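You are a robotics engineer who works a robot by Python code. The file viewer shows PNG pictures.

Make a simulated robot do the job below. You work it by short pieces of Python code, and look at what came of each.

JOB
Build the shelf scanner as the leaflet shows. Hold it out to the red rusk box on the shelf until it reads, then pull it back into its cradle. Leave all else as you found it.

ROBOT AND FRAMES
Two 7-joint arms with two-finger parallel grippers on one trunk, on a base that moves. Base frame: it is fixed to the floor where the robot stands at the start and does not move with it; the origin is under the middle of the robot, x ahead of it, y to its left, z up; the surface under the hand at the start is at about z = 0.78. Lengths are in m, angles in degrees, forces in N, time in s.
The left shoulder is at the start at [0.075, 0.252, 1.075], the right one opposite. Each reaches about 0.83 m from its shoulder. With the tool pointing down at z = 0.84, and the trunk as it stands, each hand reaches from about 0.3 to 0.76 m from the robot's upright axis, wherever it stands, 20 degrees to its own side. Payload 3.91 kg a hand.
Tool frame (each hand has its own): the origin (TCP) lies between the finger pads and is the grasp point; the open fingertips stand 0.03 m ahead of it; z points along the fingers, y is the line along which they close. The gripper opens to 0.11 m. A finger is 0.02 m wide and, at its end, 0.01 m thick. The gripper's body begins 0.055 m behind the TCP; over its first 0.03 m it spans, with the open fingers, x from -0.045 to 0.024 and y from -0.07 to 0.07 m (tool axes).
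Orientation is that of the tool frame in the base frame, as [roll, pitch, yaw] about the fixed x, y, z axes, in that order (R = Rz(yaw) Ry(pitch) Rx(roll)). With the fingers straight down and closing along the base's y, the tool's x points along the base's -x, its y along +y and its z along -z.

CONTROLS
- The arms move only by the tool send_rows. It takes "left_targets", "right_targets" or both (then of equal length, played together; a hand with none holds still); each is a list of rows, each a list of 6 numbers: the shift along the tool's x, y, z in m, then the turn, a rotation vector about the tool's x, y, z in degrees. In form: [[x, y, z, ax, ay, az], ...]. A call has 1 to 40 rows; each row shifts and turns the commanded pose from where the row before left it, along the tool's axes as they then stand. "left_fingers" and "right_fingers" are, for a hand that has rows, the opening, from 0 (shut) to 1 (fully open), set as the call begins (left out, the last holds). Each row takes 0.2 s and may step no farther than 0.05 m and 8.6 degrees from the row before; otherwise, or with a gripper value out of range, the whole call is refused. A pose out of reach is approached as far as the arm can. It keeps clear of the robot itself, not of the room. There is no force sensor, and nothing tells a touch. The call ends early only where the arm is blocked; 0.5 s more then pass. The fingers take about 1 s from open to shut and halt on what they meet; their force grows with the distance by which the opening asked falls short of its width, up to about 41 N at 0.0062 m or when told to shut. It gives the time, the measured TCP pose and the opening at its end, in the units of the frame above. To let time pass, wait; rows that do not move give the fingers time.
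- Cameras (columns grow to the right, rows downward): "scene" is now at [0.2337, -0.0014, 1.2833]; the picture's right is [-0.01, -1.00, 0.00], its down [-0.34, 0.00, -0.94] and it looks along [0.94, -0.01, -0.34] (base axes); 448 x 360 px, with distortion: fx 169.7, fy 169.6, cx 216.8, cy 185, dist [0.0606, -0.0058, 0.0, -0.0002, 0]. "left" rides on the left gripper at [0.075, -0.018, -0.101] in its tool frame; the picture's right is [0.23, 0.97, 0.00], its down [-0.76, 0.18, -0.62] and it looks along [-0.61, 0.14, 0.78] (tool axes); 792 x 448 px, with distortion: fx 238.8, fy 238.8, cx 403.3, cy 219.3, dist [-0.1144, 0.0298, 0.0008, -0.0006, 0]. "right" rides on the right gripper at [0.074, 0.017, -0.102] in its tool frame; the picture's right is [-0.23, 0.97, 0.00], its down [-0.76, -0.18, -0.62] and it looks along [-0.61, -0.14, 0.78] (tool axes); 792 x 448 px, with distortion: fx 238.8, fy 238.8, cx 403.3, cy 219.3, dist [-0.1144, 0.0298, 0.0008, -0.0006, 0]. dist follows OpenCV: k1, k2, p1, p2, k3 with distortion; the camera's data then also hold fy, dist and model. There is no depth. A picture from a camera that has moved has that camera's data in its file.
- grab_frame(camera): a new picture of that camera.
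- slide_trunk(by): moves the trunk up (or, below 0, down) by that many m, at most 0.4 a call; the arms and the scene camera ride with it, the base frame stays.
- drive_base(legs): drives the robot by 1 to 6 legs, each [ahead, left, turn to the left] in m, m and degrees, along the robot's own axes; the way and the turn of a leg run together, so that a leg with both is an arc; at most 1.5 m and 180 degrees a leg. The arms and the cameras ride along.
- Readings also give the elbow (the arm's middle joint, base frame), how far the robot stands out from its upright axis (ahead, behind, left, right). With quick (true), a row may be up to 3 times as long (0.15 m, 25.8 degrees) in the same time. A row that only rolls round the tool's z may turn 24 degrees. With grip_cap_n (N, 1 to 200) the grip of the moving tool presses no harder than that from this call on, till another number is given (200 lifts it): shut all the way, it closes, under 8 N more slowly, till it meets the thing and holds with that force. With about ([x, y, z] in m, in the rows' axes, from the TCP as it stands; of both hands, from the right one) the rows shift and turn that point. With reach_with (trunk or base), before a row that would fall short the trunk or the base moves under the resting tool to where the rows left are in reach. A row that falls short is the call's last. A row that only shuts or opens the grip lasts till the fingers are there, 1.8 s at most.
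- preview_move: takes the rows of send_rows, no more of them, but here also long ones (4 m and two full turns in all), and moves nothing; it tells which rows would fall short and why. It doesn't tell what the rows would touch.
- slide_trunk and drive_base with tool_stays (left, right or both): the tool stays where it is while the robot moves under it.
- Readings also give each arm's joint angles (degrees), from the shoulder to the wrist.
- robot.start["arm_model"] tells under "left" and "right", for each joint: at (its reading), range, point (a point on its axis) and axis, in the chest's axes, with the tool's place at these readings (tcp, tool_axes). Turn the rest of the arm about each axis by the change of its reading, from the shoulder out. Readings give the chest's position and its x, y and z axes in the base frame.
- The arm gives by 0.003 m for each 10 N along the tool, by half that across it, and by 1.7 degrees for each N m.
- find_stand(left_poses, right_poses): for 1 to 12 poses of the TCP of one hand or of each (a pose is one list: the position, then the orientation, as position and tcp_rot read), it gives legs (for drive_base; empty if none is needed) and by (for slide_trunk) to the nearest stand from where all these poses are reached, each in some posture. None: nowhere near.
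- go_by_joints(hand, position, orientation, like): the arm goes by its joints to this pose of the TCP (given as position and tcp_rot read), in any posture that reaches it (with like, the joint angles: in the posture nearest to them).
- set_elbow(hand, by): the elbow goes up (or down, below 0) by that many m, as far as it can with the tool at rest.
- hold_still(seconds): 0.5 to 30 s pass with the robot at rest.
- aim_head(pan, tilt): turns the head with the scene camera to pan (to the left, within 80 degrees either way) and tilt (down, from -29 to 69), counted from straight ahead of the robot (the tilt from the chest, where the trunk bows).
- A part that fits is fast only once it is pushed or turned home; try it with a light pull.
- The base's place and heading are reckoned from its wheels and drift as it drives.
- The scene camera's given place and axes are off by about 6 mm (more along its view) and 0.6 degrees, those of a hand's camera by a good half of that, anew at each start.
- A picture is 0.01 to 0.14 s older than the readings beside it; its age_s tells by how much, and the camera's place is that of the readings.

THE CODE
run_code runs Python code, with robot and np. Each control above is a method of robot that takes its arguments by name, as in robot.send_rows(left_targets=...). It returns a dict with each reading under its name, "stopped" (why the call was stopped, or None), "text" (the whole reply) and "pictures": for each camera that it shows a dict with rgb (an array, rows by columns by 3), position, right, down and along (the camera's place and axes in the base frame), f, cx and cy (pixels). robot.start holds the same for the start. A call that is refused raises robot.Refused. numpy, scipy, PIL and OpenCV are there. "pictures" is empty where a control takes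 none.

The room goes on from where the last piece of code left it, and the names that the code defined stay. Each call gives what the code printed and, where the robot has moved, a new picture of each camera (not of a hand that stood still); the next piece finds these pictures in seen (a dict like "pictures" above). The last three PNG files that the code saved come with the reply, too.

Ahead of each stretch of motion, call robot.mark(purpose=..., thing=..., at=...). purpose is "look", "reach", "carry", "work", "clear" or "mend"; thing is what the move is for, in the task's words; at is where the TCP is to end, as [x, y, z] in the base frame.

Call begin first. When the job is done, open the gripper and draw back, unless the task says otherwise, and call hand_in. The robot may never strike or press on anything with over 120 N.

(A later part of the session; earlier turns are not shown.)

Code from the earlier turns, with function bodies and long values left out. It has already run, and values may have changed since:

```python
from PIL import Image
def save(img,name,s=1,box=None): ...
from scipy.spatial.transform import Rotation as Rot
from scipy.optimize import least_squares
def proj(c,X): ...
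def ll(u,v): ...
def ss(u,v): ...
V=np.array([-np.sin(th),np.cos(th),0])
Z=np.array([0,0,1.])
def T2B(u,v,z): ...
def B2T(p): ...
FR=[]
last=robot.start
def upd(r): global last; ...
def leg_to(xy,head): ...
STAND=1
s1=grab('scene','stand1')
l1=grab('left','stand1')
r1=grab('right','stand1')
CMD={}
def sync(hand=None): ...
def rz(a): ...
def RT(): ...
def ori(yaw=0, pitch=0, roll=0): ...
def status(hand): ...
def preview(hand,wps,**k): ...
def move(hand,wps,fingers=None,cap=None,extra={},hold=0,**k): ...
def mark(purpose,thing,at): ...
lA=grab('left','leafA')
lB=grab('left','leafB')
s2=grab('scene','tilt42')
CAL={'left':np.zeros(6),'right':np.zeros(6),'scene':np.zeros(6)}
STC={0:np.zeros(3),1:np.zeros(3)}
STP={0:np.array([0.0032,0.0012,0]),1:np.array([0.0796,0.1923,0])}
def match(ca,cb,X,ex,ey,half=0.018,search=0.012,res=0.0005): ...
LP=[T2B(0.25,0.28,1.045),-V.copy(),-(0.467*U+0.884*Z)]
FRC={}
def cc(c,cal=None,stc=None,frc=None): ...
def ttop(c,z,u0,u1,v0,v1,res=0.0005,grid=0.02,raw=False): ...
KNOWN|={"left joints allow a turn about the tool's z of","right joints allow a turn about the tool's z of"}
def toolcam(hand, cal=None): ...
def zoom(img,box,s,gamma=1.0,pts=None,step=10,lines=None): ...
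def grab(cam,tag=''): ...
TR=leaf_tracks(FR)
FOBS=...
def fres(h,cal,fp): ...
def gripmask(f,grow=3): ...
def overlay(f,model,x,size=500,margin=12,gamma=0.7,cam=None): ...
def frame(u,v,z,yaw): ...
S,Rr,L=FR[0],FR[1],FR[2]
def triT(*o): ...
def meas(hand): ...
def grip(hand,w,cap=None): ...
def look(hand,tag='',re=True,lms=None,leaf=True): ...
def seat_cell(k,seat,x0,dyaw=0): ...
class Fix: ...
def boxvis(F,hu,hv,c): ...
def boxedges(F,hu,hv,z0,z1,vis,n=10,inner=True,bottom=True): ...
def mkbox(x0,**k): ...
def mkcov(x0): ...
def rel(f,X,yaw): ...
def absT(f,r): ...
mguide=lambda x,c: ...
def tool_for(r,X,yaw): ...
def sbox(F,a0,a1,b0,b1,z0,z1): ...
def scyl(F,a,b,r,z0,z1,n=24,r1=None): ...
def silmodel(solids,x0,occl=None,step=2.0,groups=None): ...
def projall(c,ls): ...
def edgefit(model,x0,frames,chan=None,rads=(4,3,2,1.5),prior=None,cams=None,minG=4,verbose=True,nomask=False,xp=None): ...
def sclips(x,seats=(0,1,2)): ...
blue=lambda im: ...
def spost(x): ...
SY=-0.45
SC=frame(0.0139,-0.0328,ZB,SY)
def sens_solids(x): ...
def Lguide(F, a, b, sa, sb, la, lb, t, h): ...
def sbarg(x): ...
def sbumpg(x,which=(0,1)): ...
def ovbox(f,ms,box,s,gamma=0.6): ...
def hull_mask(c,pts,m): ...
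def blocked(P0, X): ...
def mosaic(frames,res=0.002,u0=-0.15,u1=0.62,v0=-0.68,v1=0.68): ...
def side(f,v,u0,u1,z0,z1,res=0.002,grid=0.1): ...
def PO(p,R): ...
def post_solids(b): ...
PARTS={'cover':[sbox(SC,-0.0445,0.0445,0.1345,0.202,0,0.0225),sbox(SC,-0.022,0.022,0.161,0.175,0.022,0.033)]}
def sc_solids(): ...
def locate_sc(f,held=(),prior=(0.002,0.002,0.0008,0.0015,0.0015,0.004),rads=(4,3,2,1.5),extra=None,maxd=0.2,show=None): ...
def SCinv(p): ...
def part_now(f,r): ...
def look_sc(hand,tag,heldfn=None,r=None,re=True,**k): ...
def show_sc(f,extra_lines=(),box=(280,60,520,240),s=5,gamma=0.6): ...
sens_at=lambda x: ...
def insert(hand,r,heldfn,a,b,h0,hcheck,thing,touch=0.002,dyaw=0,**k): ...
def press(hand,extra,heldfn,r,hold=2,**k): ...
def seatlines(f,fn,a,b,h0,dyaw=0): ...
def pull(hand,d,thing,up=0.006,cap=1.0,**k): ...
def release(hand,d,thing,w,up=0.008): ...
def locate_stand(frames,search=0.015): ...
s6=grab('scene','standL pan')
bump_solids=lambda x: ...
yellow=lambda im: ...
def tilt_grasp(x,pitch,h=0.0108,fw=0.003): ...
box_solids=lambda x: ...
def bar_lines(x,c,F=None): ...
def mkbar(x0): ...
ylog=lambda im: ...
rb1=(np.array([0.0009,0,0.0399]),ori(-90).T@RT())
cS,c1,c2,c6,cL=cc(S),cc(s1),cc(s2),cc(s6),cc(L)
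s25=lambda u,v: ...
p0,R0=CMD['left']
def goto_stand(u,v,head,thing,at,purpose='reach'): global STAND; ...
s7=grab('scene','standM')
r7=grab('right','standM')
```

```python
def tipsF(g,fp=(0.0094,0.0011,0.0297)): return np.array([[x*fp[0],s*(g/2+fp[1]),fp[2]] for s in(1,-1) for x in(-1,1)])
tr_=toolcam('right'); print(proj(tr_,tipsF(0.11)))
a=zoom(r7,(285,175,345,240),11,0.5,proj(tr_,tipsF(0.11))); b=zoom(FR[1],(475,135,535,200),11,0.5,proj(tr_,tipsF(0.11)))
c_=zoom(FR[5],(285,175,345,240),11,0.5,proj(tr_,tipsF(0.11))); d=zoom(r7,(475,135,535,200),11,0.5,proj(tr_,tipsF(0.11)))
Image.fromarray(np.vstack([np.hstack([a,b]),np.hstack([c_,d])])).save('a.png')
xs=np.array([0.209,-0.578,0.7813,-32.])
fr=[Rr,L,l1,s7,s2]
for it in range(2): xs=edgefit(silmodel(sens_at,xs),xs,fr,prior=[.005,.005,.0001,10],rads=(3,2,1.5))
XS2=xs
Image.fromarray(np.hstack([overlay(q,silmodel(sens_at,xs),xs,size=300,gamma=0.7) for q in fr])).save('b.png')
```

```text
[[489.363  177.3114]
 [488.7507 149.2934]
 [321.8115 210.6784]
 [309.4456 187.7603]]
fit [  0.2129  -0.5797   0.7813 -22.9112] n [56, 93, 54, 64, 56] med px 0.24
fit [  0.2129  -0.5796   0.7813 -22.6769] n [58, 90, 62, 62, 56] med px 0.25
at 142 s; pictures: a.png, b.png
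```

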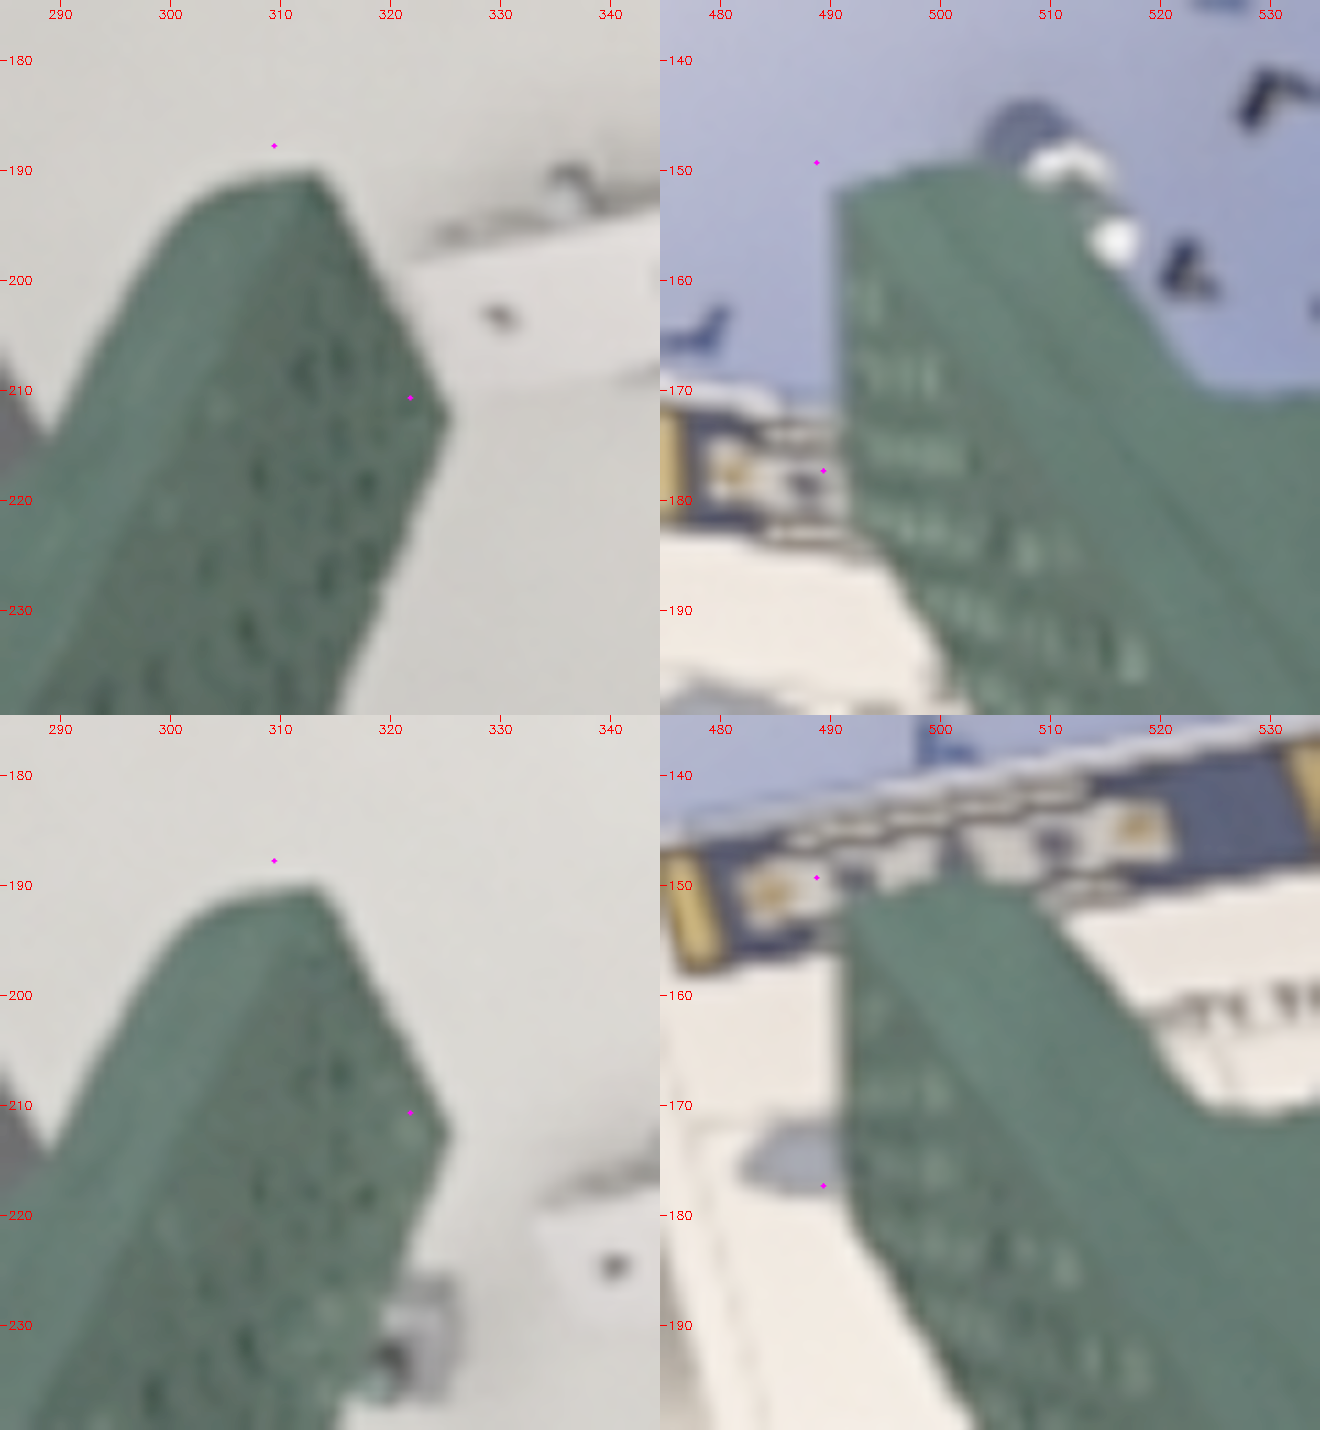

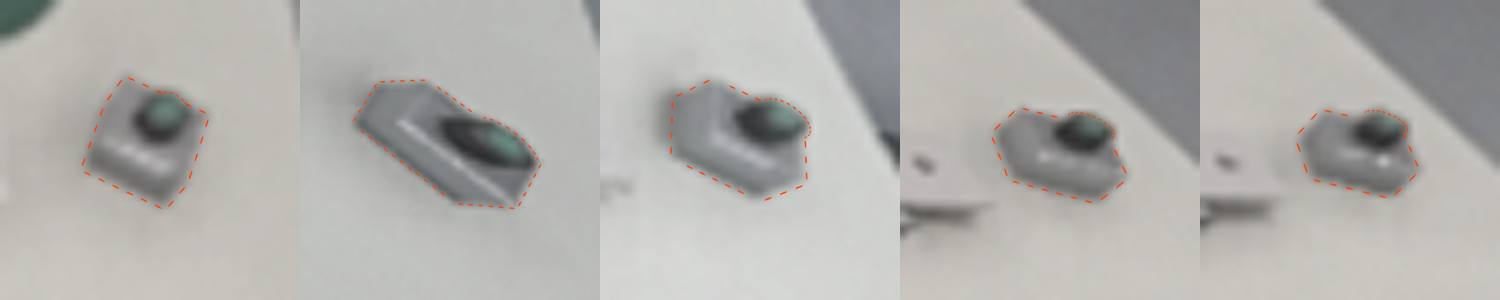

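```python
FOBS['right']=[(0.11,-1,1,(313.6,189.8)),(0.11,-1,-1,(325.6,212.2)),(0.11,1,1,(490.4,151.8)),(0.11,1,-1,(491.3,180.0))]
FPF=np.array([0.0094,0.0011,0.0297])
def leaf_obs(f,search=0.005):
    c=cc(f); ms=gripmask(f,3); H,W=ms.shape; Xs=[];uv=[]
    for t in TR:
        ref=lB if lB['id'] in t['obs'] else lA
        q=proj(c,t['X'])
        if not np.isfinite(q).all() or q.min()<3 or q[0]>W-4 or q[1]>H-4 or ms[int(q[1]),int(q[0])]: continue
        w,sc=match(cc(ref),c,t['X'],LP[1],LP[2],half=0.014,search=search)
        if sc>0.88: Xs.append(t['X']);uv.append(w)
    return np.array(Xs),np.array(uv)
ROB={}
def cal_right(frames):
    for f in frames:
        if f['id'] not in ROB: ROB[f['id']]=leaf_obs(f)
    ob=[(f,)+ROB[f['id']] for f in frames if len(ROB[f['id']][0])>3]; n=len(ob); sp=np.r_[[0.0007]*3,[0.0015]*3]
    def res(x): return np.concatenate([((proj(cc(f,cal=x[:6],frc=x[6+6*i:12+6*i]),X)-w)/0.5).ravel() for i,(f,X,w) in enumerate(ob)]+[x[6:]/np.tile(sp,n),x[:6]/np.r_[[.004]*3,[.007]*3],fres('right',x[:6],FPF)/0.3])
    so=least_squares(res,np.r_[CAL['right'],np.zeros(6*n)],loss='soft_l1',x_scale=0.001); CAL['right']=so.x[:6]
    for i,(f,X,w) in enumerate(ob): FRC[f['id']]=so.x[6+6*i:12+6*i]
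    sd=np.sqrt(np.diag(np.linalg.inv(so.jac.T@so.jac)))[:6]
    print('right t',np.round(so.x[:3]*1e3,1),'+-',np.round(sd[:3]*1e3,1),'r',np.round(np.degrees(so.x[3:6]),2),'+-',np.round(np.degrees(sd[3:]),2),np.round(fres('right',so.x[:6],FPF),2))
    print([(f['id'],len(X),np.round(FRC[f['id']][:3]*1e3,1)) for f,X,w in ob])
cal_right([Rr,r1,r7])
p,R=r7['tool']; print(R.T@(cc(r7,cal=np.zeros(6),frc=np.zeros(6))['position']-p))
Rg=ori(XS2[3]); ph=T2B(XS2[0],XS2[1],0.855)
wps=[(T2B(0.17,-0.53,1.0),ori(-18),0.08),(T2B(XS2[0],XS2[1],0.90),Rg,0.03),(ph,Rg)]
preview('right',wps+[(ph-Z*0.036,Rg)])
```

```text
right t [ 1.1 -1.2  0.1] +- [0.3 0.3 0.3] r [-0.18  0.1   0.23] +- [0.09 0.08 0.06] [-0.19 -0.05 -0.16  0.06  0.22  0.25 -0.2  -0.48]
[(1, 22, array([ 0.5,  1. , -0.1])), (5, 55, array([2.4, 1. , 0.1])), (72, 84, array([ 1.9,  0.5, -0.5]))]
[ 0.0727  0.0167 -0.1018]
15 rows: every row is in reach
at 142 s; pictures: scene
```

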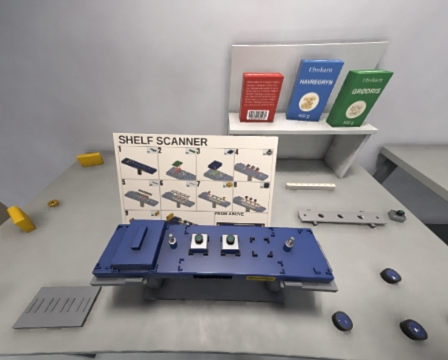

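```python
sync('right')
mark('reach','third sensor',T2B(XS2[0],XS2[1],0.82))
move('right',wps,fingers=0.046/0.11,cap=38)
f=look('right','sensor2 hover')
xs=XS2.copy()
for it in range(2): xs=edgefit(silmodel(sens_at,xs),xs,[f],prior=[.004,.004,.0001,4],rads=(5,4,3,2,1.5))
tr_=toolcam('right')
Image.fromarray(np.hstack([overlay(f,silmodel(sens_at,xs),xs,size=600,margin=25),zoom(f,(335,120,485,220),6,0.6,proj(tr_,tipsF(f['grip'])))])).save('a.png')
fs2=f
```

```text
right T [ 0.2138 -0.58    0.8554] err mm [ 0.9 -0.4  0.4] deg [-0.09  0.04  0.15] grip 0.046 q [-38.0, 131.0, 32.4, 50.1, 129.0, -69.6, 10.0] elbow [-0.07 -0.49  1.14] t 145.7
  pic 74 sensor2 hover [ 0.2148 -0.5797  0.8557] vs cmd [ 1.9 -0.1  0.7] [-0.17  0.06  0.06]
fit [  0.2144  -0.5836   0.7813 -22.357 ] n [167] med px 0.29
fit [  0.2143  -0.5838   0.7812 -22.7631] n [131] med px 0.25
at 146 s; pictures: scene, right, a.png
```

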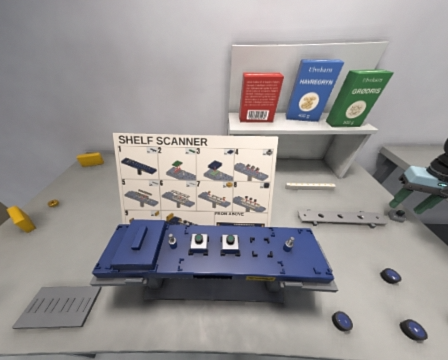

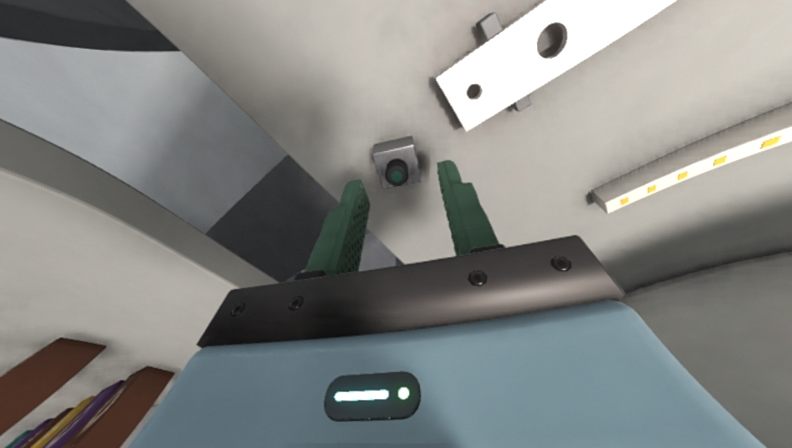

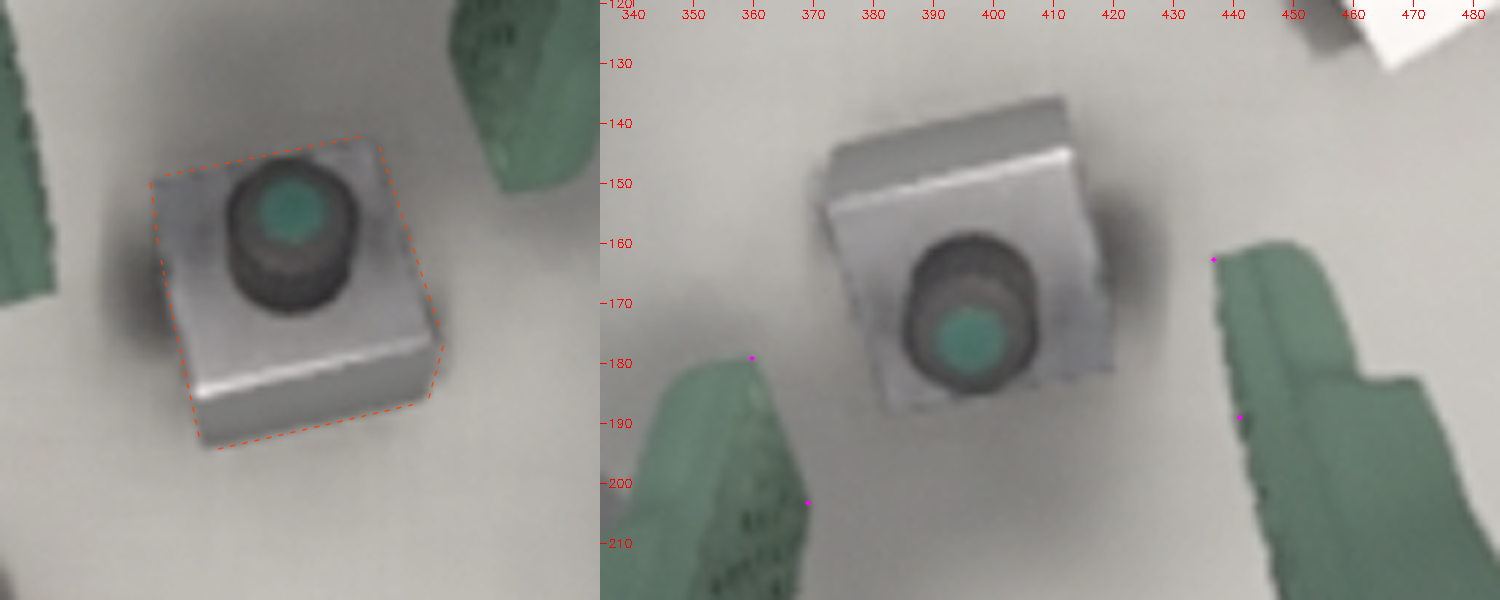

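```python
pg=T2B(xs[0],xs[1],0.8198); Rg=ori(xs[3])
move('right',[(pg+Z*0.02,Rg,0.004),(pg,Rg)],v=0.02)
grip('right',0,cap=38); assert 0.026<last['right_grip_width']<0.032
fg=look('right','sensor2 gripped',re=False)
x=edgefit(silmodel(sens_at,xs),xs,[fg],prior=[.002,.002,.0003,1],rads=(3,2,1.5),nomask=True)
rs=rel(fg,T2B(*x[:3]),x[3]); print(rs[0]); rs=(rs[0]*[1,0,1],ori(0).T@RT())
pe,Re=tool_for(rs,SC(0,-0.06,0),SY)
wps=[(pg+Z*0.045,None,0.02),(T2B(0.09,-0.33,1.03),ori(-10),0.06),(SC(0,-0.075,0.10),Re,0.02),(pe+Z*0.04,Re,0.005),(pe+Z*0.014,Re)]
r=preview('right',wps)
if 'every row' in r['text']:
    mark('carry','third sensor',pe)
    move('right',wps)
    h=look_sc('right','sensor2 hover',sens_at,rs)
    xn=part_now(h,rs)
    Image.fromarray(show_sc(h,silmodel(sens_at,xn)(xn,cc(h)),box=(260,60,540,240))).save('a.png')
```

```text
right T [ 0.2135 -0.5839  0.8201] err mm [-0.8 -0.1  0.3] deg [ 0.26  0.11 -0.26] grip 0.046 q [-44.2, 131.4, 34.2, 46.6, 130.8, -67.1, 8.2] elbow [-0.06 -0.49  1.11] t 146.5
right T [ 0.2134 -0.5837  0.8199] err mm [-0.9  0.1  0.1] deg [ 0.22  0.01 -0.26] grip 0.0286 q [-44.1, 131.4, 34.1, 46.8, 130.7, -67.0, 8.3] elbow [-0.06 -0.49  1.11] t 147.0
  pic 75 sensor2 gripped [ 0.2133 -0.5843  0.8197] vs cmd [-1.  -0.5 -0.1] [ 0.24  0.06 -0.3 ]
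fit [  0.2133  -0.5845   0.7808 -23.3021] n [186] med px 0.26
[-0.0002 -0.0003  0.0389]
16 rows: right hand would fall short: row 15 (row 15: joint 2 at its end (1 is at the shoulder); short by 0.019 m and 0.0 degrees; another posture of the arm reaches the last pose; with reach_with the robot looks for a place from which the rows are in reach)
at 147 s; pictures: scene, right
```

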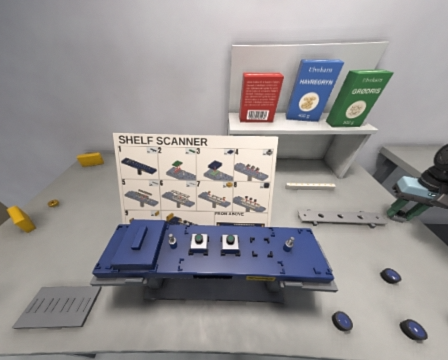

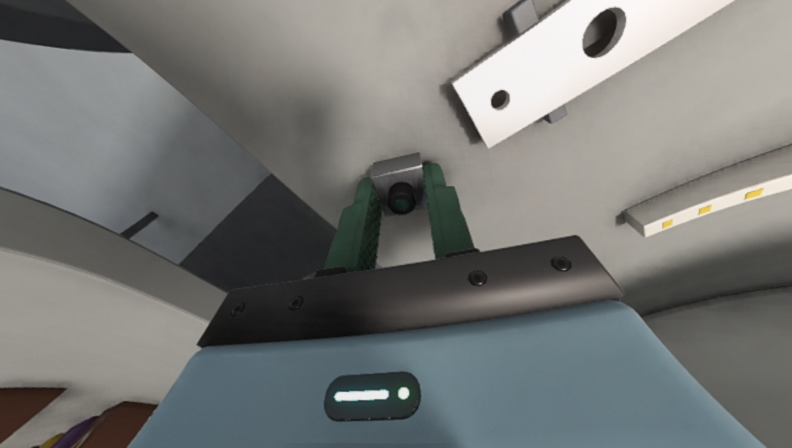

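```python
AM=robot.start['arm_model']
def chest():
    Rc=np.array(last['chest axes']).T; pc=np.array(last['chest position'])
    s=STC[STAND];Q=rz(np.degrees(s[2]));o=STP[STAND]
    return o+Q@(pc-o)+[s[0],s[1],0],Q@Rc
def FK(hand,q,ch=None,pts=False):
    m=AM[hand]; R=np.eye(3); t=np.zeros(3); Ps=[]
    for a,p,qi,q0 in zip(m['axis'],m['point'],q,m['at']):
        a=np.array(a);p=np.array(p); Ps.append(R@p+t)
        Rj=Rot.from_rotvec(a/np.linalg.norm(a)*np.radians(qi-q0)).as_matrix()
        t=R@(p-Rj@p)+t; R=R@Rj
    pc,Rc=ch or chest(); p=pc+Rc@(R@m['tcp']+t); Rt=Rc@R@np.array(m['tool_axes']).T
    return (p,Rt,[pc+Rc@x for x in Ps]) if pts else (p,Rt)
def IK(hand,p,R,q0,ch=None,wq=1e-4):
    rg=np.array(AM[hand]['range']); q0=np.clip(np.array(q0,float),rg[:,0]+1,rg[:,1]-1); ch=ch or chest()
    def res(q):
        a,B=FK(hand,q,ch); return np.r_[a-p,0.2*Rot.from_matrix(B@R.T).as_rotvec(),(q-q0)*wq*0.1]
    so=least_squares(res,q0,bounds=(rg[:,0]+0.5,rg[:,1]-0.5),x_scale=10.); return so.x,np.linalg.norm(so.fun[:6])
for h_ in('left','right'):
    a,B=FK(h_,last[h_+'_joint angles']); b,Cc=meas(h_); print(h_,np.round((a-b)*1e3,1),np.round(np.degrees(Rot.from_matrix(B@Cc.T).as_rotvec()),2))
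qn=last['right_joint angles']
for pa,pb in [((0.16,-0.55,0.98),(0.02,-0.20,1.07)),((0.12,-0.53,1.02),(0.02,-0.25,1.08)),((0.18,-0.57,0.95),(0.02,-0.25,1.06)),((0.1,-0.5,1.03),(0.03,-0.35,1.08))]:
    qa,e=IK('right',T2B(*pa),ori(-15),qn); 
    for like in ([135,45,-95,105,105,-100,60],[150,45,-125,105,130,-100,50]):
        qb,e2=IK('right',T2B(*pb),ori(-5),like)
        path=[FK('right',qa+(qb-qa)*t,pts=True) for t in np.linspace(0,1,9)]
        print(pa,pb,np.round(qa),np.round(qb),round(e,4),round(e2,4)); print('   ',[np.round(B2T(x[0]),2).tolist() for x in path[1:-1]],'tilt',[int(np.degrees(np.arccos(-x[1][2,2]))) for x in path[1:-1]])
```

```text
left [-0.5  0.5  0.9] [ 0.   -0.08 -0.  ]
right [0.3 0.1 0.4] [ 0.    0.09 -0.05]
(0.16, -0.55, 0.98) (0.02, -0.2, 1.07) [-10. 122.  28.  73. 118. -81.  15.] [ 148.   49.  -87.  121.  118. -101.   81.] 0.0 0.0
    [[0.1, -0.59, 0.99], [0.06, -0.58, 0.98], [0.05, -0.54, 0.95], [0.06, -0.46, 0.95], [0.08, -0.38, 0.97], [0.07, -0.29, 1.01], [0.05, -0.23, 1.04]] tilt [5, 14, 23, 31, 33, 29, 17]
(0.16, -0.55, 0.98) (0.02, -0.2, 1.07) [-10. 122.  28.  73. 118. -81.  15.] [ 169.   47. -112.  121.  125.  -88.   73.] 0.0 0.0
    [[0.1, -0.6, 0.99], [0.06, -0.59, 0.97], [0.06, -0.53, 0.94], [0.08, -0.44, 0.94], [0.09, -0.34, 0.98], [0.08, -0.26, 1.02], [0.05, -0.21, 1.05]] tilt [6, 16, 28, 36, 38, 32, 18]
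(0.12, -0.53, 1.02) (0.02, -0.25, 1.08) [  1. 116.  29.  84. 113. -89.  22.] [ 149.   57.  -86.  121.  118. -105.   74.] 0.0 0.0
    [[0.07, -0.55, 1.02], [0.05, -0.55, 1.0], [0.04, -0.51, 0.99], [0.05, -0.45, 0.98], [0.06, -0.39, 1.0], [0.05, -0.33, 1.02], [0.04, -0.28, 1.05]] tilt [5, 12, 20, 25, 26, 22, 13]
(0.12, -0.53, 1.02) (0.02, -0.25, 1.08) [  1. 116.  29.  84. 113. -89.  22.] [ 169.   55. -110.  121.  123.  -95.   68.] 0.0 0.0
    [[0.07, -0.56, 1.02], [0.05, -0.55, 1.0], [0.05, -0.5, 0.98], [0.06, -0.44, 0.98], [0.07, -0.36, 1.0], [0.06, -0.3, 1.03], [0.04, -0.26, 1.06]] tilt [6, 15, 23, 29, 30, 25, 14]
(0.18, -0.57, 0.95) (0.02, -0.25, 1.06) [-19. 125.  29.  64. 121. -78.   9.] [ 147.   58.  -87.  123.  116. -103.   74.] 0.0 0.0
    [[0.11, -0.61, 0.98], [0.06, -0.62, 0.98], [0.04, -0.58, 0.95], [0.05, -0.51, 0.94], [0.06, -0.43, 0.96], [0.06, -0.35, 0.99], [0.05, -0.28, 1.03]] tilt [3, 10, 19, 27, 30, 27, 16]
(0.18, -0.57, 0.95) (0.02, -0.25, 1.06) [-19. 125.  29.  64. 121. -78.   9.] [ 169.   56. -113.  123.  121.  -91.   68.] 0.0 0.0
    [[0.11, -0.62, 0.98], [0.06, -0.63, 0.97], [0.04, -0.58, 0.94], [0.06, -0.5, 0.93], [0.08, -0.4, 0.95], [0.08, -0.31, 0.99], [0.05, -0.26, 1.03]] tilt [4, 12, 22, 31, 34, 30, 17]
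(0.1, -0.5, 1.03) (0.03, -0.35, 1.08) [  3. 112.  34.  92. 110. -93.  30.] [ 148.   70.  -85.  116.  113. -112.   57.] 0.0 0.0
    [[0.06, -0.53, 1.04], [0.03, -0.53, 1.03], [0.02, -0.52, 1.01], [0.02, -0.49, 1.01], [0.03, -0.45, 1.01], [0.04, -0.41, 1.03], [0.04, -0.37, 1.05]] tilt [2, 7, 12, 15, 17, 14, 9]
(0.1, -0.5, 1.03) (0.03, -0.35, 1.08) [  3. 112.  34.  92. 110. -93.  30.] [ 169.   69. -111.  116.  116. -104.   53.] 0.0 0.0
    [[0.06, -0.53, 1.03], [0.03, -0.53, 1.02], [0.03, -0.51, 1.0], [0.03, -0.47, 1.0], [0.04, -0.43, 1.0], [0.05, -0.39, 1.02], [0.04, -0.36, 1.05]] tilt [3, 9, 15, 19, 20, 16, 9]
at 147 s; pictures: none, as the robot has not moved
```

```python
def toBase(p,R):
    s=STC[STAND];Q=rz(-np.degrees(s[2]));o=STP[STAND]
    return o+Q@(p-o-[s[0],s[1],0]),Q@R
def joints_to(hand,p,R,like):
    pb,Rb=toBase(p,R); q=PO(pb,Rb)
    r=upd(robot.go_by_joints(hand=hand,position=q[:3],orientation=q[3:],like=[float(a) for a in like]))
    odd={k:r[k] for k in r if k not in KNOWN}
    if odd: print('NOTE',odd)
    CMD[hand]=(p,R); status(hand); return r
mark('carry','third sensor',pe)
move('right',[(pg+Z*0.045,None,0.02),(T2B(0.12,-0.53,1.025),ori(-15))])
joints_to('right',T2B(0.02,-0.25,1.075),ori(-5),[145,55,-87,121,115,-103,74])
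wps=[(SC(0,-0.075,0.105),Re,0.025),(pe+Z*0.04,Re,0.005),(pe+Z*0.014,Re)]
r=preview('right',wps)
if 'every row' in r['text']:
    move('right',wps)
    h=look_sc('right','sensor2 hover',sens_at,rs)
    xn=part_now(h,rs)
    Image.fromarray(show_sc(h,silmodel(sens_at,xn)(xn,cc(h)),box=(260,60,540,240))).save('a.png')
```

```text
right T [ 0.1185 -0.5282  1.0236] err mm [-1.5  1.8 -1.4] deg [ 0.24 -0.27 -0.32] grip 0.0286 q [5.6, 119.8, 21.9, 84.2, 117.3, -85.9, 21.5] elbow [-0.19 -0.54  1.22] t 148.9
Traceback (most recent call last):
  File "code85", line 13, in <module>
    joints_to('right',T2B(0.02,-0.25,1.075),ori(-5),[145,55,-87,121,115,-103,74])
    ~~~~~~~~~^^^^^^^^^^^^^^^^^^^^^^^^^^^^^^^^^^^^^^^^^^^^^^^^^^^^^^^^^^^^^^^^^^^^
  File "code85", line 7, in joints_to
    r=upd(robot.go_by_joints(hand=hand,position=q[:3],orientation=q[3:],like=[float(a) for a in like]))
          ~~~~~~~~~~~~~~~~~~^^^^^^^^^^^^^^^^^^^^^^^^^^^^^^^^^^^^^^^^^^^^^^^^^^^^^^^^^^^^^^^^^^^^^^^^^^
Refused: it found no way there; nothing moved
at 149 s; pictures: scene, right
```

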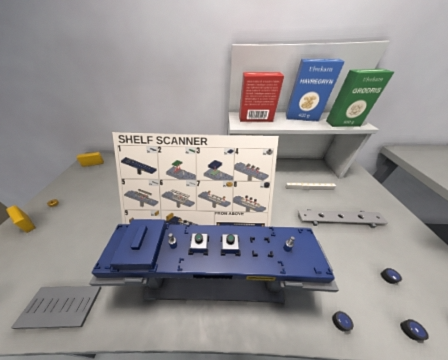

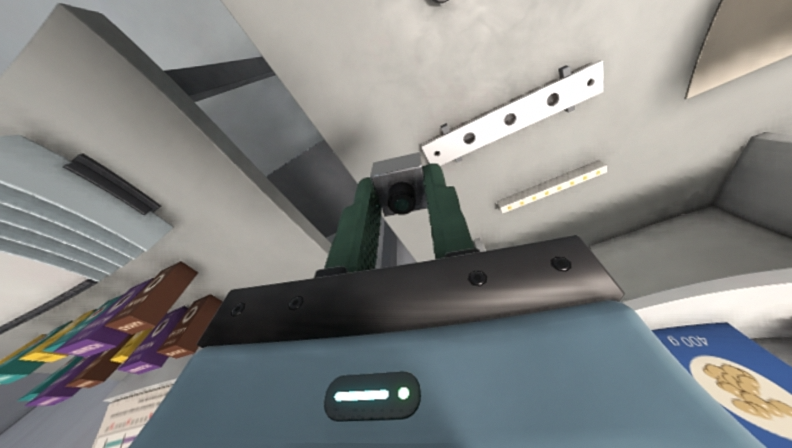

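```python
fplate=grab('right','over plate'); 
qa=np.array(last['right_joint angles']); pa=meas('right')[0]; ch=chest(); out=[]
for u in (-0.02,0.03,0.08):
  for v in (-0.45,-0.38,-0.30):
    for z in (1.0,1.04):
      for j1 in (115,130,145):
        qb,e=IK('right',T2B(u,v,z),ori(-8),[j1,65,-90-(j1-145)*1.1,120,110,-105,60],ch)
        if e>1e-3: continue
        path=[FK('right',qa+(qb-qa)*t,ch) for t in np.linspace(0,1,11)]
        sink=min(pa[2],z)-min(x[0][2] for x in path); tilt=max(np.degrees(np.arccos(min(1,-x[1][2,2]))) for x in path)
        out.append((round(sink,3),round(tilt),u,v,z,np.round(qb).tolist()))
out.sort(key=lambda a:a[1])
for o in out[:14]: print(o)
```

```text
(np.float64(-0.0), 2, -0.02, -0.45, 1.04, [53.0, 102.0, 1.0, 120.0, 111.0, -103.0, 39.0])
(np.float64(0.005), 5, -0.02, -0.45, 1.0, [113.0, 92.0, -60.0, 123.0, 103.0, -108.0, 42.0])
(np.float64(0.01), 6, -0.02, -0.45, 1.0, [129.0, 92.0, -75.0, 123.0, 103.0, -109.0, 42.0])
(np.float64(0.018), 7, 0.03, -0.45, 1.0, [112.0, 84.0, -59.0, 115.0, 98.0, -110.0, 41.0])
(np.float64(0.015), 8, -0.02, -0.45, 1.0, [145.0, 92.0, -90.0, 123.0, 102.0, -109.0, 42.0])
(np.float64(0.014), 9, -0.02, -0.38, 1.0, [114.0, 84.0, -58.0, 130.0, 106.0, -109.0, 58.0])
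(np.float64(0.024), 9, 0.03, -0.45, 1.0, [128.0, 84.0, -76.0, 115.0, 99.0, -108.0, 41.0])
(np.float64(0.036), 9, 0.08, -0.45, 1.0, [114.0, 75.0, -61.0, 105.0, 94.0, -112.0, 38.0])
(np.float64(0.018), 10, -0.02, -0.38, 1.0, [129.0, 84.0, -74.0, 130.0, 106.0, -107.0, 57.0])
(np.float64(0.031), 10, 0.03, -0.45, 1.0, [143.0, 84.0, -92.0, 115.0, 100.0, -107.0, 40.0])
(np.float64(0.025), 10, 0.03, -0.45, 1.04, [131.0, 82.0, -72.0, 111.0, 102.0, -114.0, 41.0])
(np.float64(0.025), 11, 0.03, -0.45, 1.04, [131.0, 82.0, -73.0, 111.0, 102.0, -114.0, 41.0])
(np.float64(0.029), 11, 0.03, -0.38, 1.0, [113.0, 76.0, -59.0, 121.0, 101.0, -111.0, 55.0])
(np.float64(0.042), 11, 0.08, -0.45, 1.0, [127.0, 77.0, -77.0, 105.0, 96.0, -108.0, 38.0])
at 149 s; pictures: none, as the robot has not moved
```

```python
qb,e=IK('right',T2B(0.0,-0.38,1.005),ori(-8),[132,80,-78,126,104,-107,56]); print(np.round(qb),e)
mark('carry','third sensor',pe)
joints_to('right',T2B(0.0,-0.38,1.005),ori(-8),qb)
wps=[(SC(0,-0.20,0.098),Re,0.03),(SC(0,-0.07,0.098),Re,0.02),(pe+Z*0.04,Re,0.005),(pe+Z*0.014,Re)]
r=preview('right',wps)
if 'every row' in r['text']:
    move('right',wps)
    h=look_sc('right','sensor2 hover',sens_at,rs)
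    xn=part_now(h,rs)
    Image.fromarray(show_sc(h,silmodel(sens_at,xn)(xn,cc(h)),box=(260,60,540,240))).save('a.png')
```

```text
[ 132.   81.  -78.  126.  105. -107.   56.] 4.493754449123452e-08
right T [-0.0003 -0.3802  1.0065] err mm [-0.3 -0.2  1.5] deg [ 0.07 -0.21 -0.12] grip 0.0286 q [109.4, 81.0, -57.8, 127.3, 101.9, -108.0, 56.5] elbow [-0.22 -0.58  1.09] t 154.4
9 rows: every row is in reach
right T [ 0.0123 -0.0934  0.9815] err mm [-0.9 -0.6 -1.4] deg [-0.   -0.2  -0.07] grip 0.0286 q [128.4, 31.5, -81.2, 123.3, 102.2, -96.9, 94.2] elbow [-0.   -0.4   1.13] t 156.6
  pic 77 sensor2 hover [ 0.0117 -0.0933  0.9818] vs cmd [-1.5 -0.5 -1.1] [ 0.02 -0.2  -0.06]
  locate_sc 77 corr mm [-0.6  0.8  0.8] deg [ 0.08  0.03 -0.17]
  tool SC [ -2.3 -59.7  52.6] vs cmd [-2.1  0.3 -0.3] [ 0.11 -0.17 -0.24]
  part SC [ -2.  -59.6  13.7] yaw -0.24
at 157 s; pictures: scene, right, a.png
```

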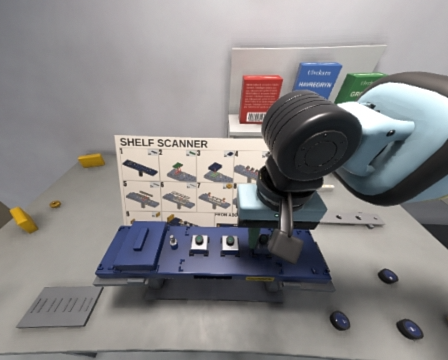

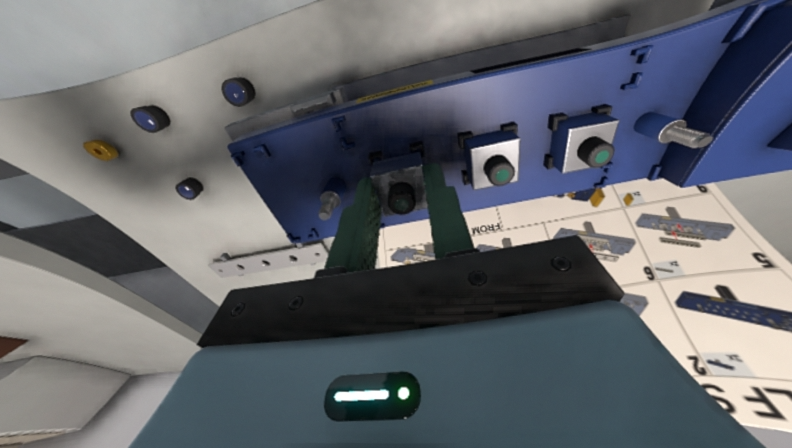

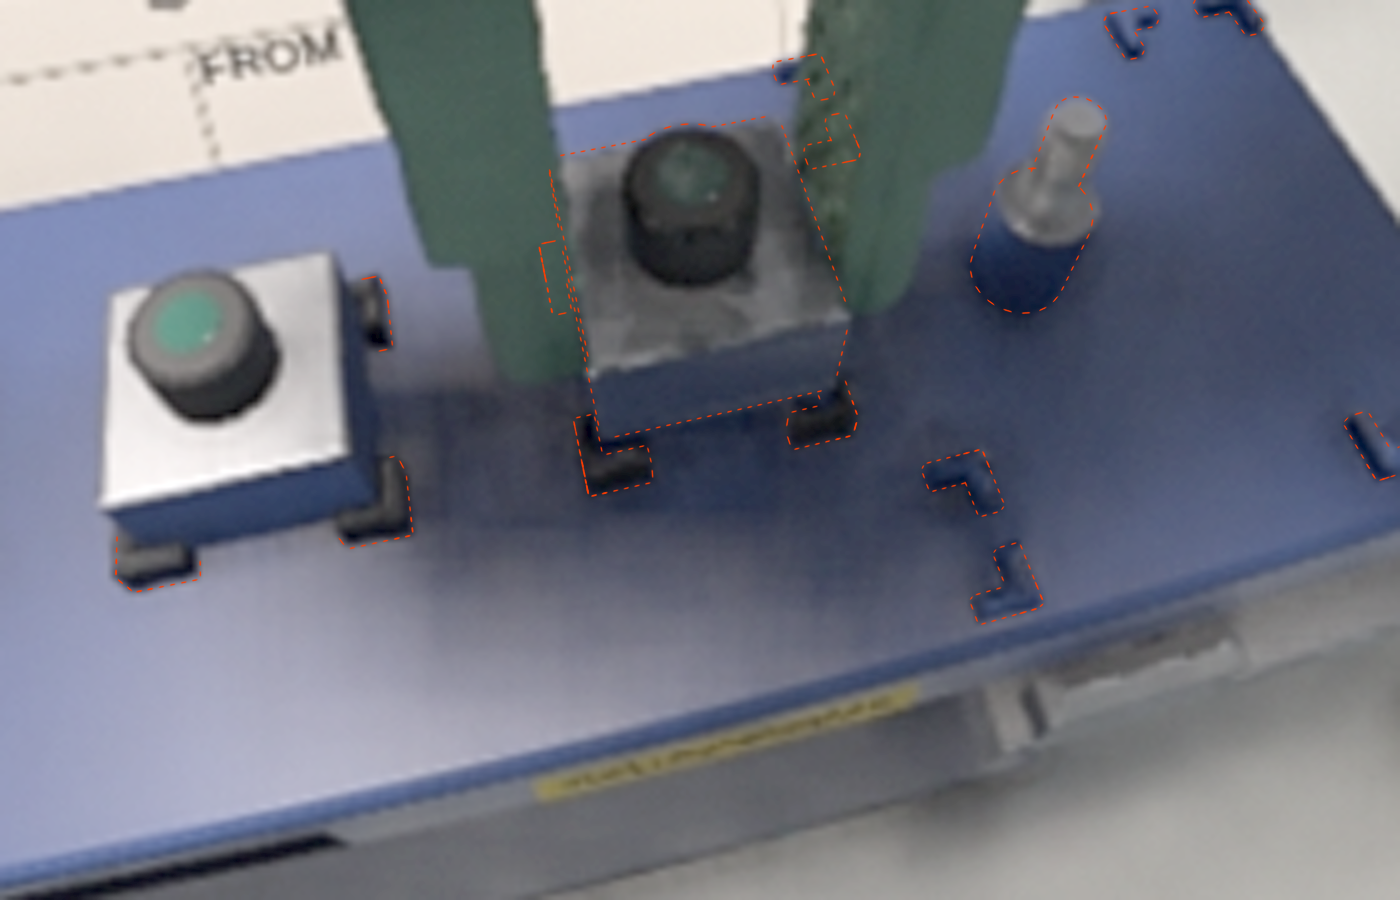

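```python
f,dz=insert('right',rs,sens_at,0,-0.06,0,0.0075,'third sensor')
print(dz)
if dz<0.002:
    f1,d=press('right',0.0045,sens_at,rs)
    release('right',d,'third sensor',0.044)
    f=look_sc('right','released',sens_at,rs)
Image.fromarray(show_sc(f,seatlines(f,sens_at,0,-0.06,0),box=(300,100,520,230),s=6)).save('a.png')
```

```text
right T [ 0.0153 -0.093   0.9759] err mm [ 2.  -0.2 -0.5] deg [ 0.1   0.3  -0.07] grip 0.0286 q [127.6, 31.5, -81.7, 122.6, 101.6, -96.7, 93.3] elbow [ 0.   -0.4   1.12] t 157.4
  pic 78 low [ 0.015  -0.0929  0.9757] vs cmd [ 1.8 -0.1 -0.7] [ 0.09  0.34 -0.06]
  locate_sc 78 corr mm [-0.3 -0.3  1.3] deg [ 0.07  0.05 -0.15]
  tool SC [  1.2 -60.4  47. ] vs cmd [ 1.4 -0.4  0.6] [ 0.16  0.39 -0.21]
  part SC [  1.2 -60.3   8.1] yaw -0.21
right T [ 0.0138 -0.0934  0.9689] err mm [ 0.6 -0.6  2. ] deg [-0.3  -0.2   0.43] grip 0.0286 q [127.0, 31.3, -82.4, 123.4, 100.2, -96.4, 93.5] elbow [ 0.   -0.4   1.12] t 158.4
  pic 79 down [ 0.0138 -0.093   0.969 ] vs cmd [ 0.6 -0.2  2.1] [-0.31 -0.22  0.39]
  locate_sc 79 corr mm [-0.7  0.1  0.2] deg [ 0.03  0.05 -0.12]
  tool SC [ -0.3 -60.1  39.2] vs cmd [-0.1 -0.1  2.3] [-0.29 -0.17  0.27]
  part SC [ -0.  -60.3   0.3] yaw 0.27
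0.00028780462826571984
right T [ 0.0138 -0.0933  0.9687] err mm [ 0.5 -0.5  6.3] deg [-0.2  -0.2   0.43] grip 0.0286 q [126.9, 31.4, -82.3, 123.4, 100.1, -96.4, 93.5] elbow [ 0.   -0.4   1.12] t 159.3
  pic 80 pushed [ 0.0137 -0.0929  0.9687] vs cmd [ 0.5 -0.1  6.3] [-0.19 -0.22  0.38]
  locate_sc 80 corr mm [-0.7  0.1  0.3] deg [ 0.05  0.05 -0.13]
  tool SC [ -0.4 -60.1  39. ] vs cmd [-0.2 -0.1  6.6] [-0.14 -0.17  0.25]
  part SC [ -0.1 -60.2   0.1] yaw 0.25
right T [ 0.0139 -0.0932  0.9689] err mm [ 0.6 -0.4  0.5] deg [-0.2  -0.3   0.43] grip 0.0434 q [128.2, 31.3, -81.6, 123.3, 101.3, -96.9, 93.7] elbow [ 0.   -0.4   1.12] t 160.0
  pic 81 released [ 0.0139 -0.0929  0.9689] vs cmd [ 0.7 -0.1  0.6] [-0.18 -0.28  0.38]
  locate_sc 81 corr mm [-0.7  0.   0.3] deg [ 0.06  0.06 -0.14]
  tool SC [ -0.3 -60.1  39.3] vs cmd [-0.1 -0.1  0.9] [-0.13 -0.23  0.24]
  part SC [  0.1 -60.1   0.4] yaw 0.24
at 160 s; pictures: scene, right, a.png
```

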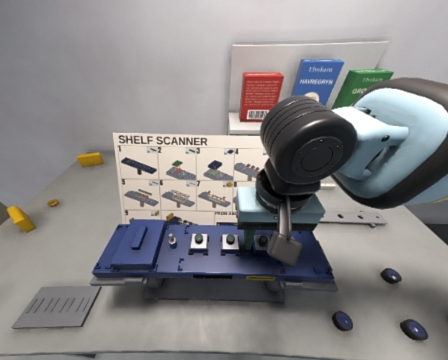

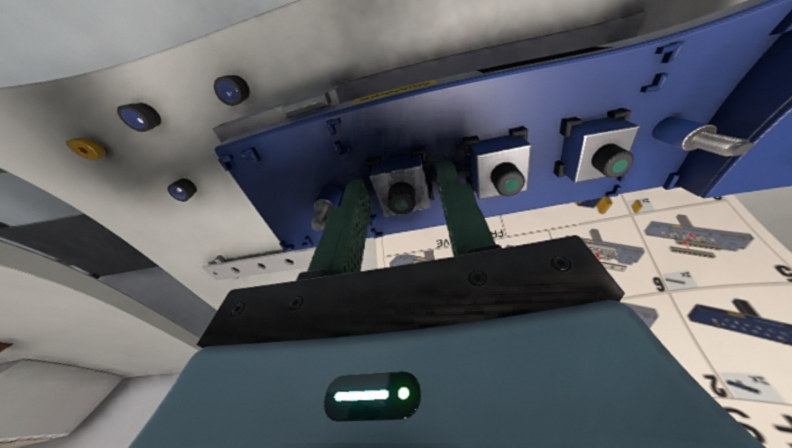

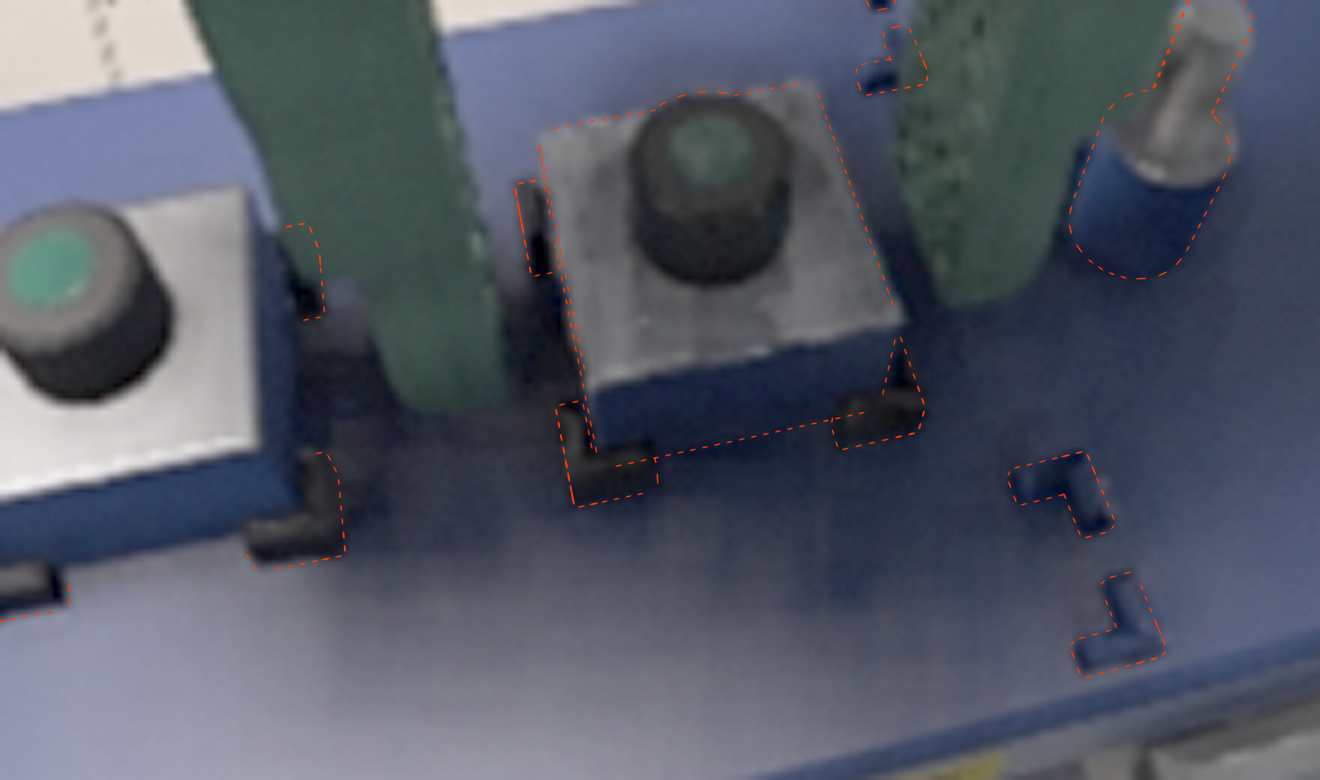

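```python
PARTS['s3']=sens_at(np.r_[B2T(SC(0,-0.06,0)),SY])
x0=np.r_[0.347,-0.366,0.7813,0,0.007,0.09,0.021,0.0214,0.0028]
XB2=edgefit(bar_lines,x0,[fplate],chan=ylog,prior=[.004,.004,.00001,1,.001,.001,.0001,.00003,.0005],rads=(4,3,2,1.5))
def roll_grasp(x,roll):
    R=ori(90+x[3],0,roll); return T2B(x[0],x[1],0.7813+0.0095)-R@[0,0,0.03],R
pg,Rg=roll_grasp(XB2,-8); ph=pg-Rg@[0,0,0.036]
p0,R0=CMD['right']
wps=[(p0+Z*0.062,R0,0.02),(T2B(0.11,-0.31,1.03),ori(55),0.06),(T2B(0.27,-0.365,0.95),Rg,0.05),(ph,Rg)]
r=preview('right',wps+[(pg,Rg)])
assert 'every row' in r['text']
mark('reach','right light bar',pg)
move('right',wps,fingers=0.034/0.11,cap=38)
fbar2=look('right','bar2 hover')
xl2=edgefit(bar_lines,XB2,[fbar2],chan=ylog,prior=[.004,.004,.00001,1,.001,.001,.0005,.00003,.0005],rads=(5,4,3,2,1.5))
Image.fromarray(ovbox(fbar2,[(bar_lines,xl2)],(300,0,500,260),3,gamma=1)).save('a.png')
# the left hand's way to the far seat
pe,Re=tool_for(rb1,SC(0.036,0,0),SY)
wl=[(T2B(0.04,0.20,1.035),ori(-80),0.06),(pe+Z*0.062+V*0.01,Re,0.02),(pe+Z*0.015,Re)]
preview('left',wl+[(pe-Z*0.005,Re)])
```

```text
fit [ 0.3472 -0.366   0.7813 -0.4756  0.007   0.09    0.021   0.0214  0.0028] n [96] med px 0.09
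18 rows: every row is in reach
right T [ 0.3387 -0.3648  0.8571] err mm [0.7 1.1 0.9] deg [-0.2   0.    0.15] grip 0.0336 q [115.5, 31.0, -82.5, 42.1, 81.5, -81.6, -78.1] elbow [ 0.   -0.4   1.05] t 163.9
  pic 82 bar2 hover [ 0.3392 -0.3653  0.8569] vs cmd [1.2 0.5 0.8] [-0.24 -0.05  0.11]
fit [ 0.3475 -0.3676  0.7813 -0.392   0.007   0.09    0.0208  0.0214  0.0026] n [96] med px 0.12
15 rows: every row is in reach
at 164 s; pictures: scene, right, a.png
```

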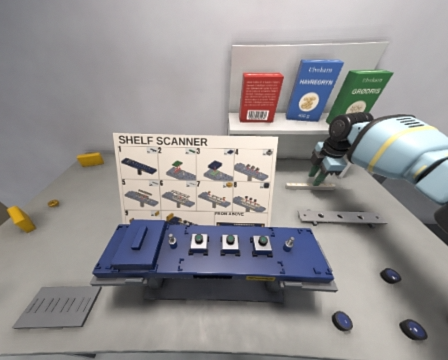

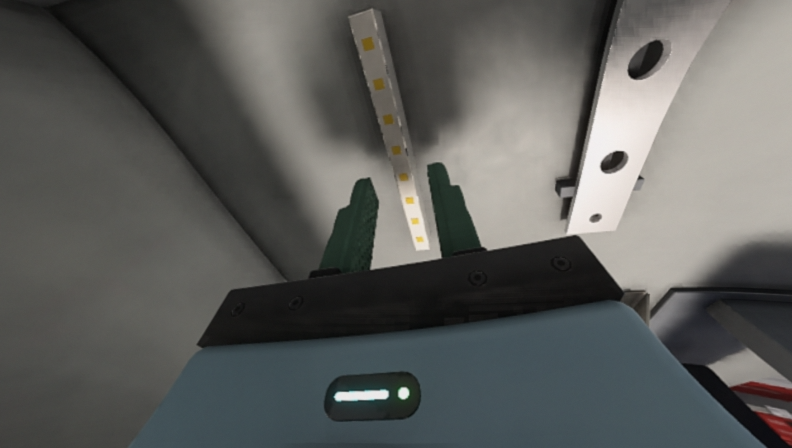

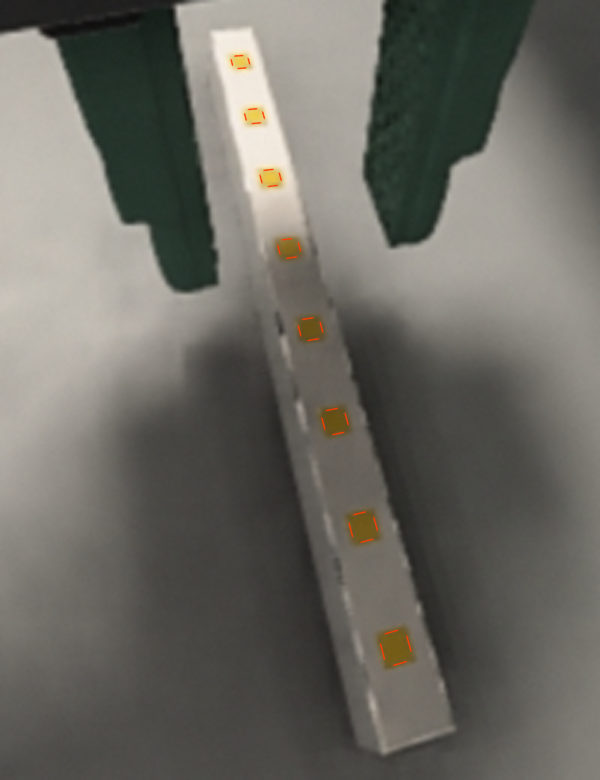

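```python
mark('carry','left light bar',pe)
move('left',wl)
bar_at=lambda x: box_solids(np.r_[x[:4],0.007,0.09,0.02])
def bar_inhand(f,r):
    xn=part_now(f,r); x0=np.r_[xn,0.007,0.09,0.0207,0.0214,0.0028,0]
    def m(x,c):
        F0=frame(*x[:4]); F=lambda a,b,h:F0(a,b,h+b*x[9]); return bar_lines(x,c,F)
    x=edgefit(m,x0,[f],chan=ylog,prior=[.001,.002,.001,.5,.001,.001,.00001,.00001,.0005,.005],rads=(3,2,1.5),verbose=False)
    print('  bar fit minus held pose',np.round((x-x0)[:3]*1e3,1),round((x-x0)[3],2),'slope deg',round(np.degrees(x[9]),2)); return x,m
h=look_sc('left','bar1 hover',bar_at,rb1,extra=PARTS['s1']+PARTS['s2']+PARTS['s3'] and None)
x,m=bar_inhand(h,rb1)
Image.fromarray(show_sc(h,m(x,cc(h)),box=(220,0,560,260),s=4)).save('a.png')
```

```text
left T [ 0.048  -0.0343  0.9833] err mm [-1.9 -0.3 -1.6] deg [ 0.2  -0.1   0.23] grip 0.0129 q [131.6, 8.0, -84.2, 99.3, 101.1, -95.5, 1.5] elbow [0.02 0.27 1.14] t 167.2
  pic 83 bar1 hover [ 0.0474 -0.0346  0.9834] vs cmd [-2.5 -0.6 -1.5] [ 0.15 -0.15  0.21]
  locate_sc 83 corr mm [-0.2 -0.4  0.6] deg [ 0.02 -0.   -0.42]
  tool SC [33.3 -2.  54. ] vs cmd [-2.7 -1.  -0.9] [ 0.17 -0.15 -0.22]
  part SC [33.4 -0.9 14.1] yaw -0.22
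  bar fit minus held pose [-0.  -0.2 -0.1] -0.06 slope deg 0.29
at 167 s; pictures: scene, left, a.png
```

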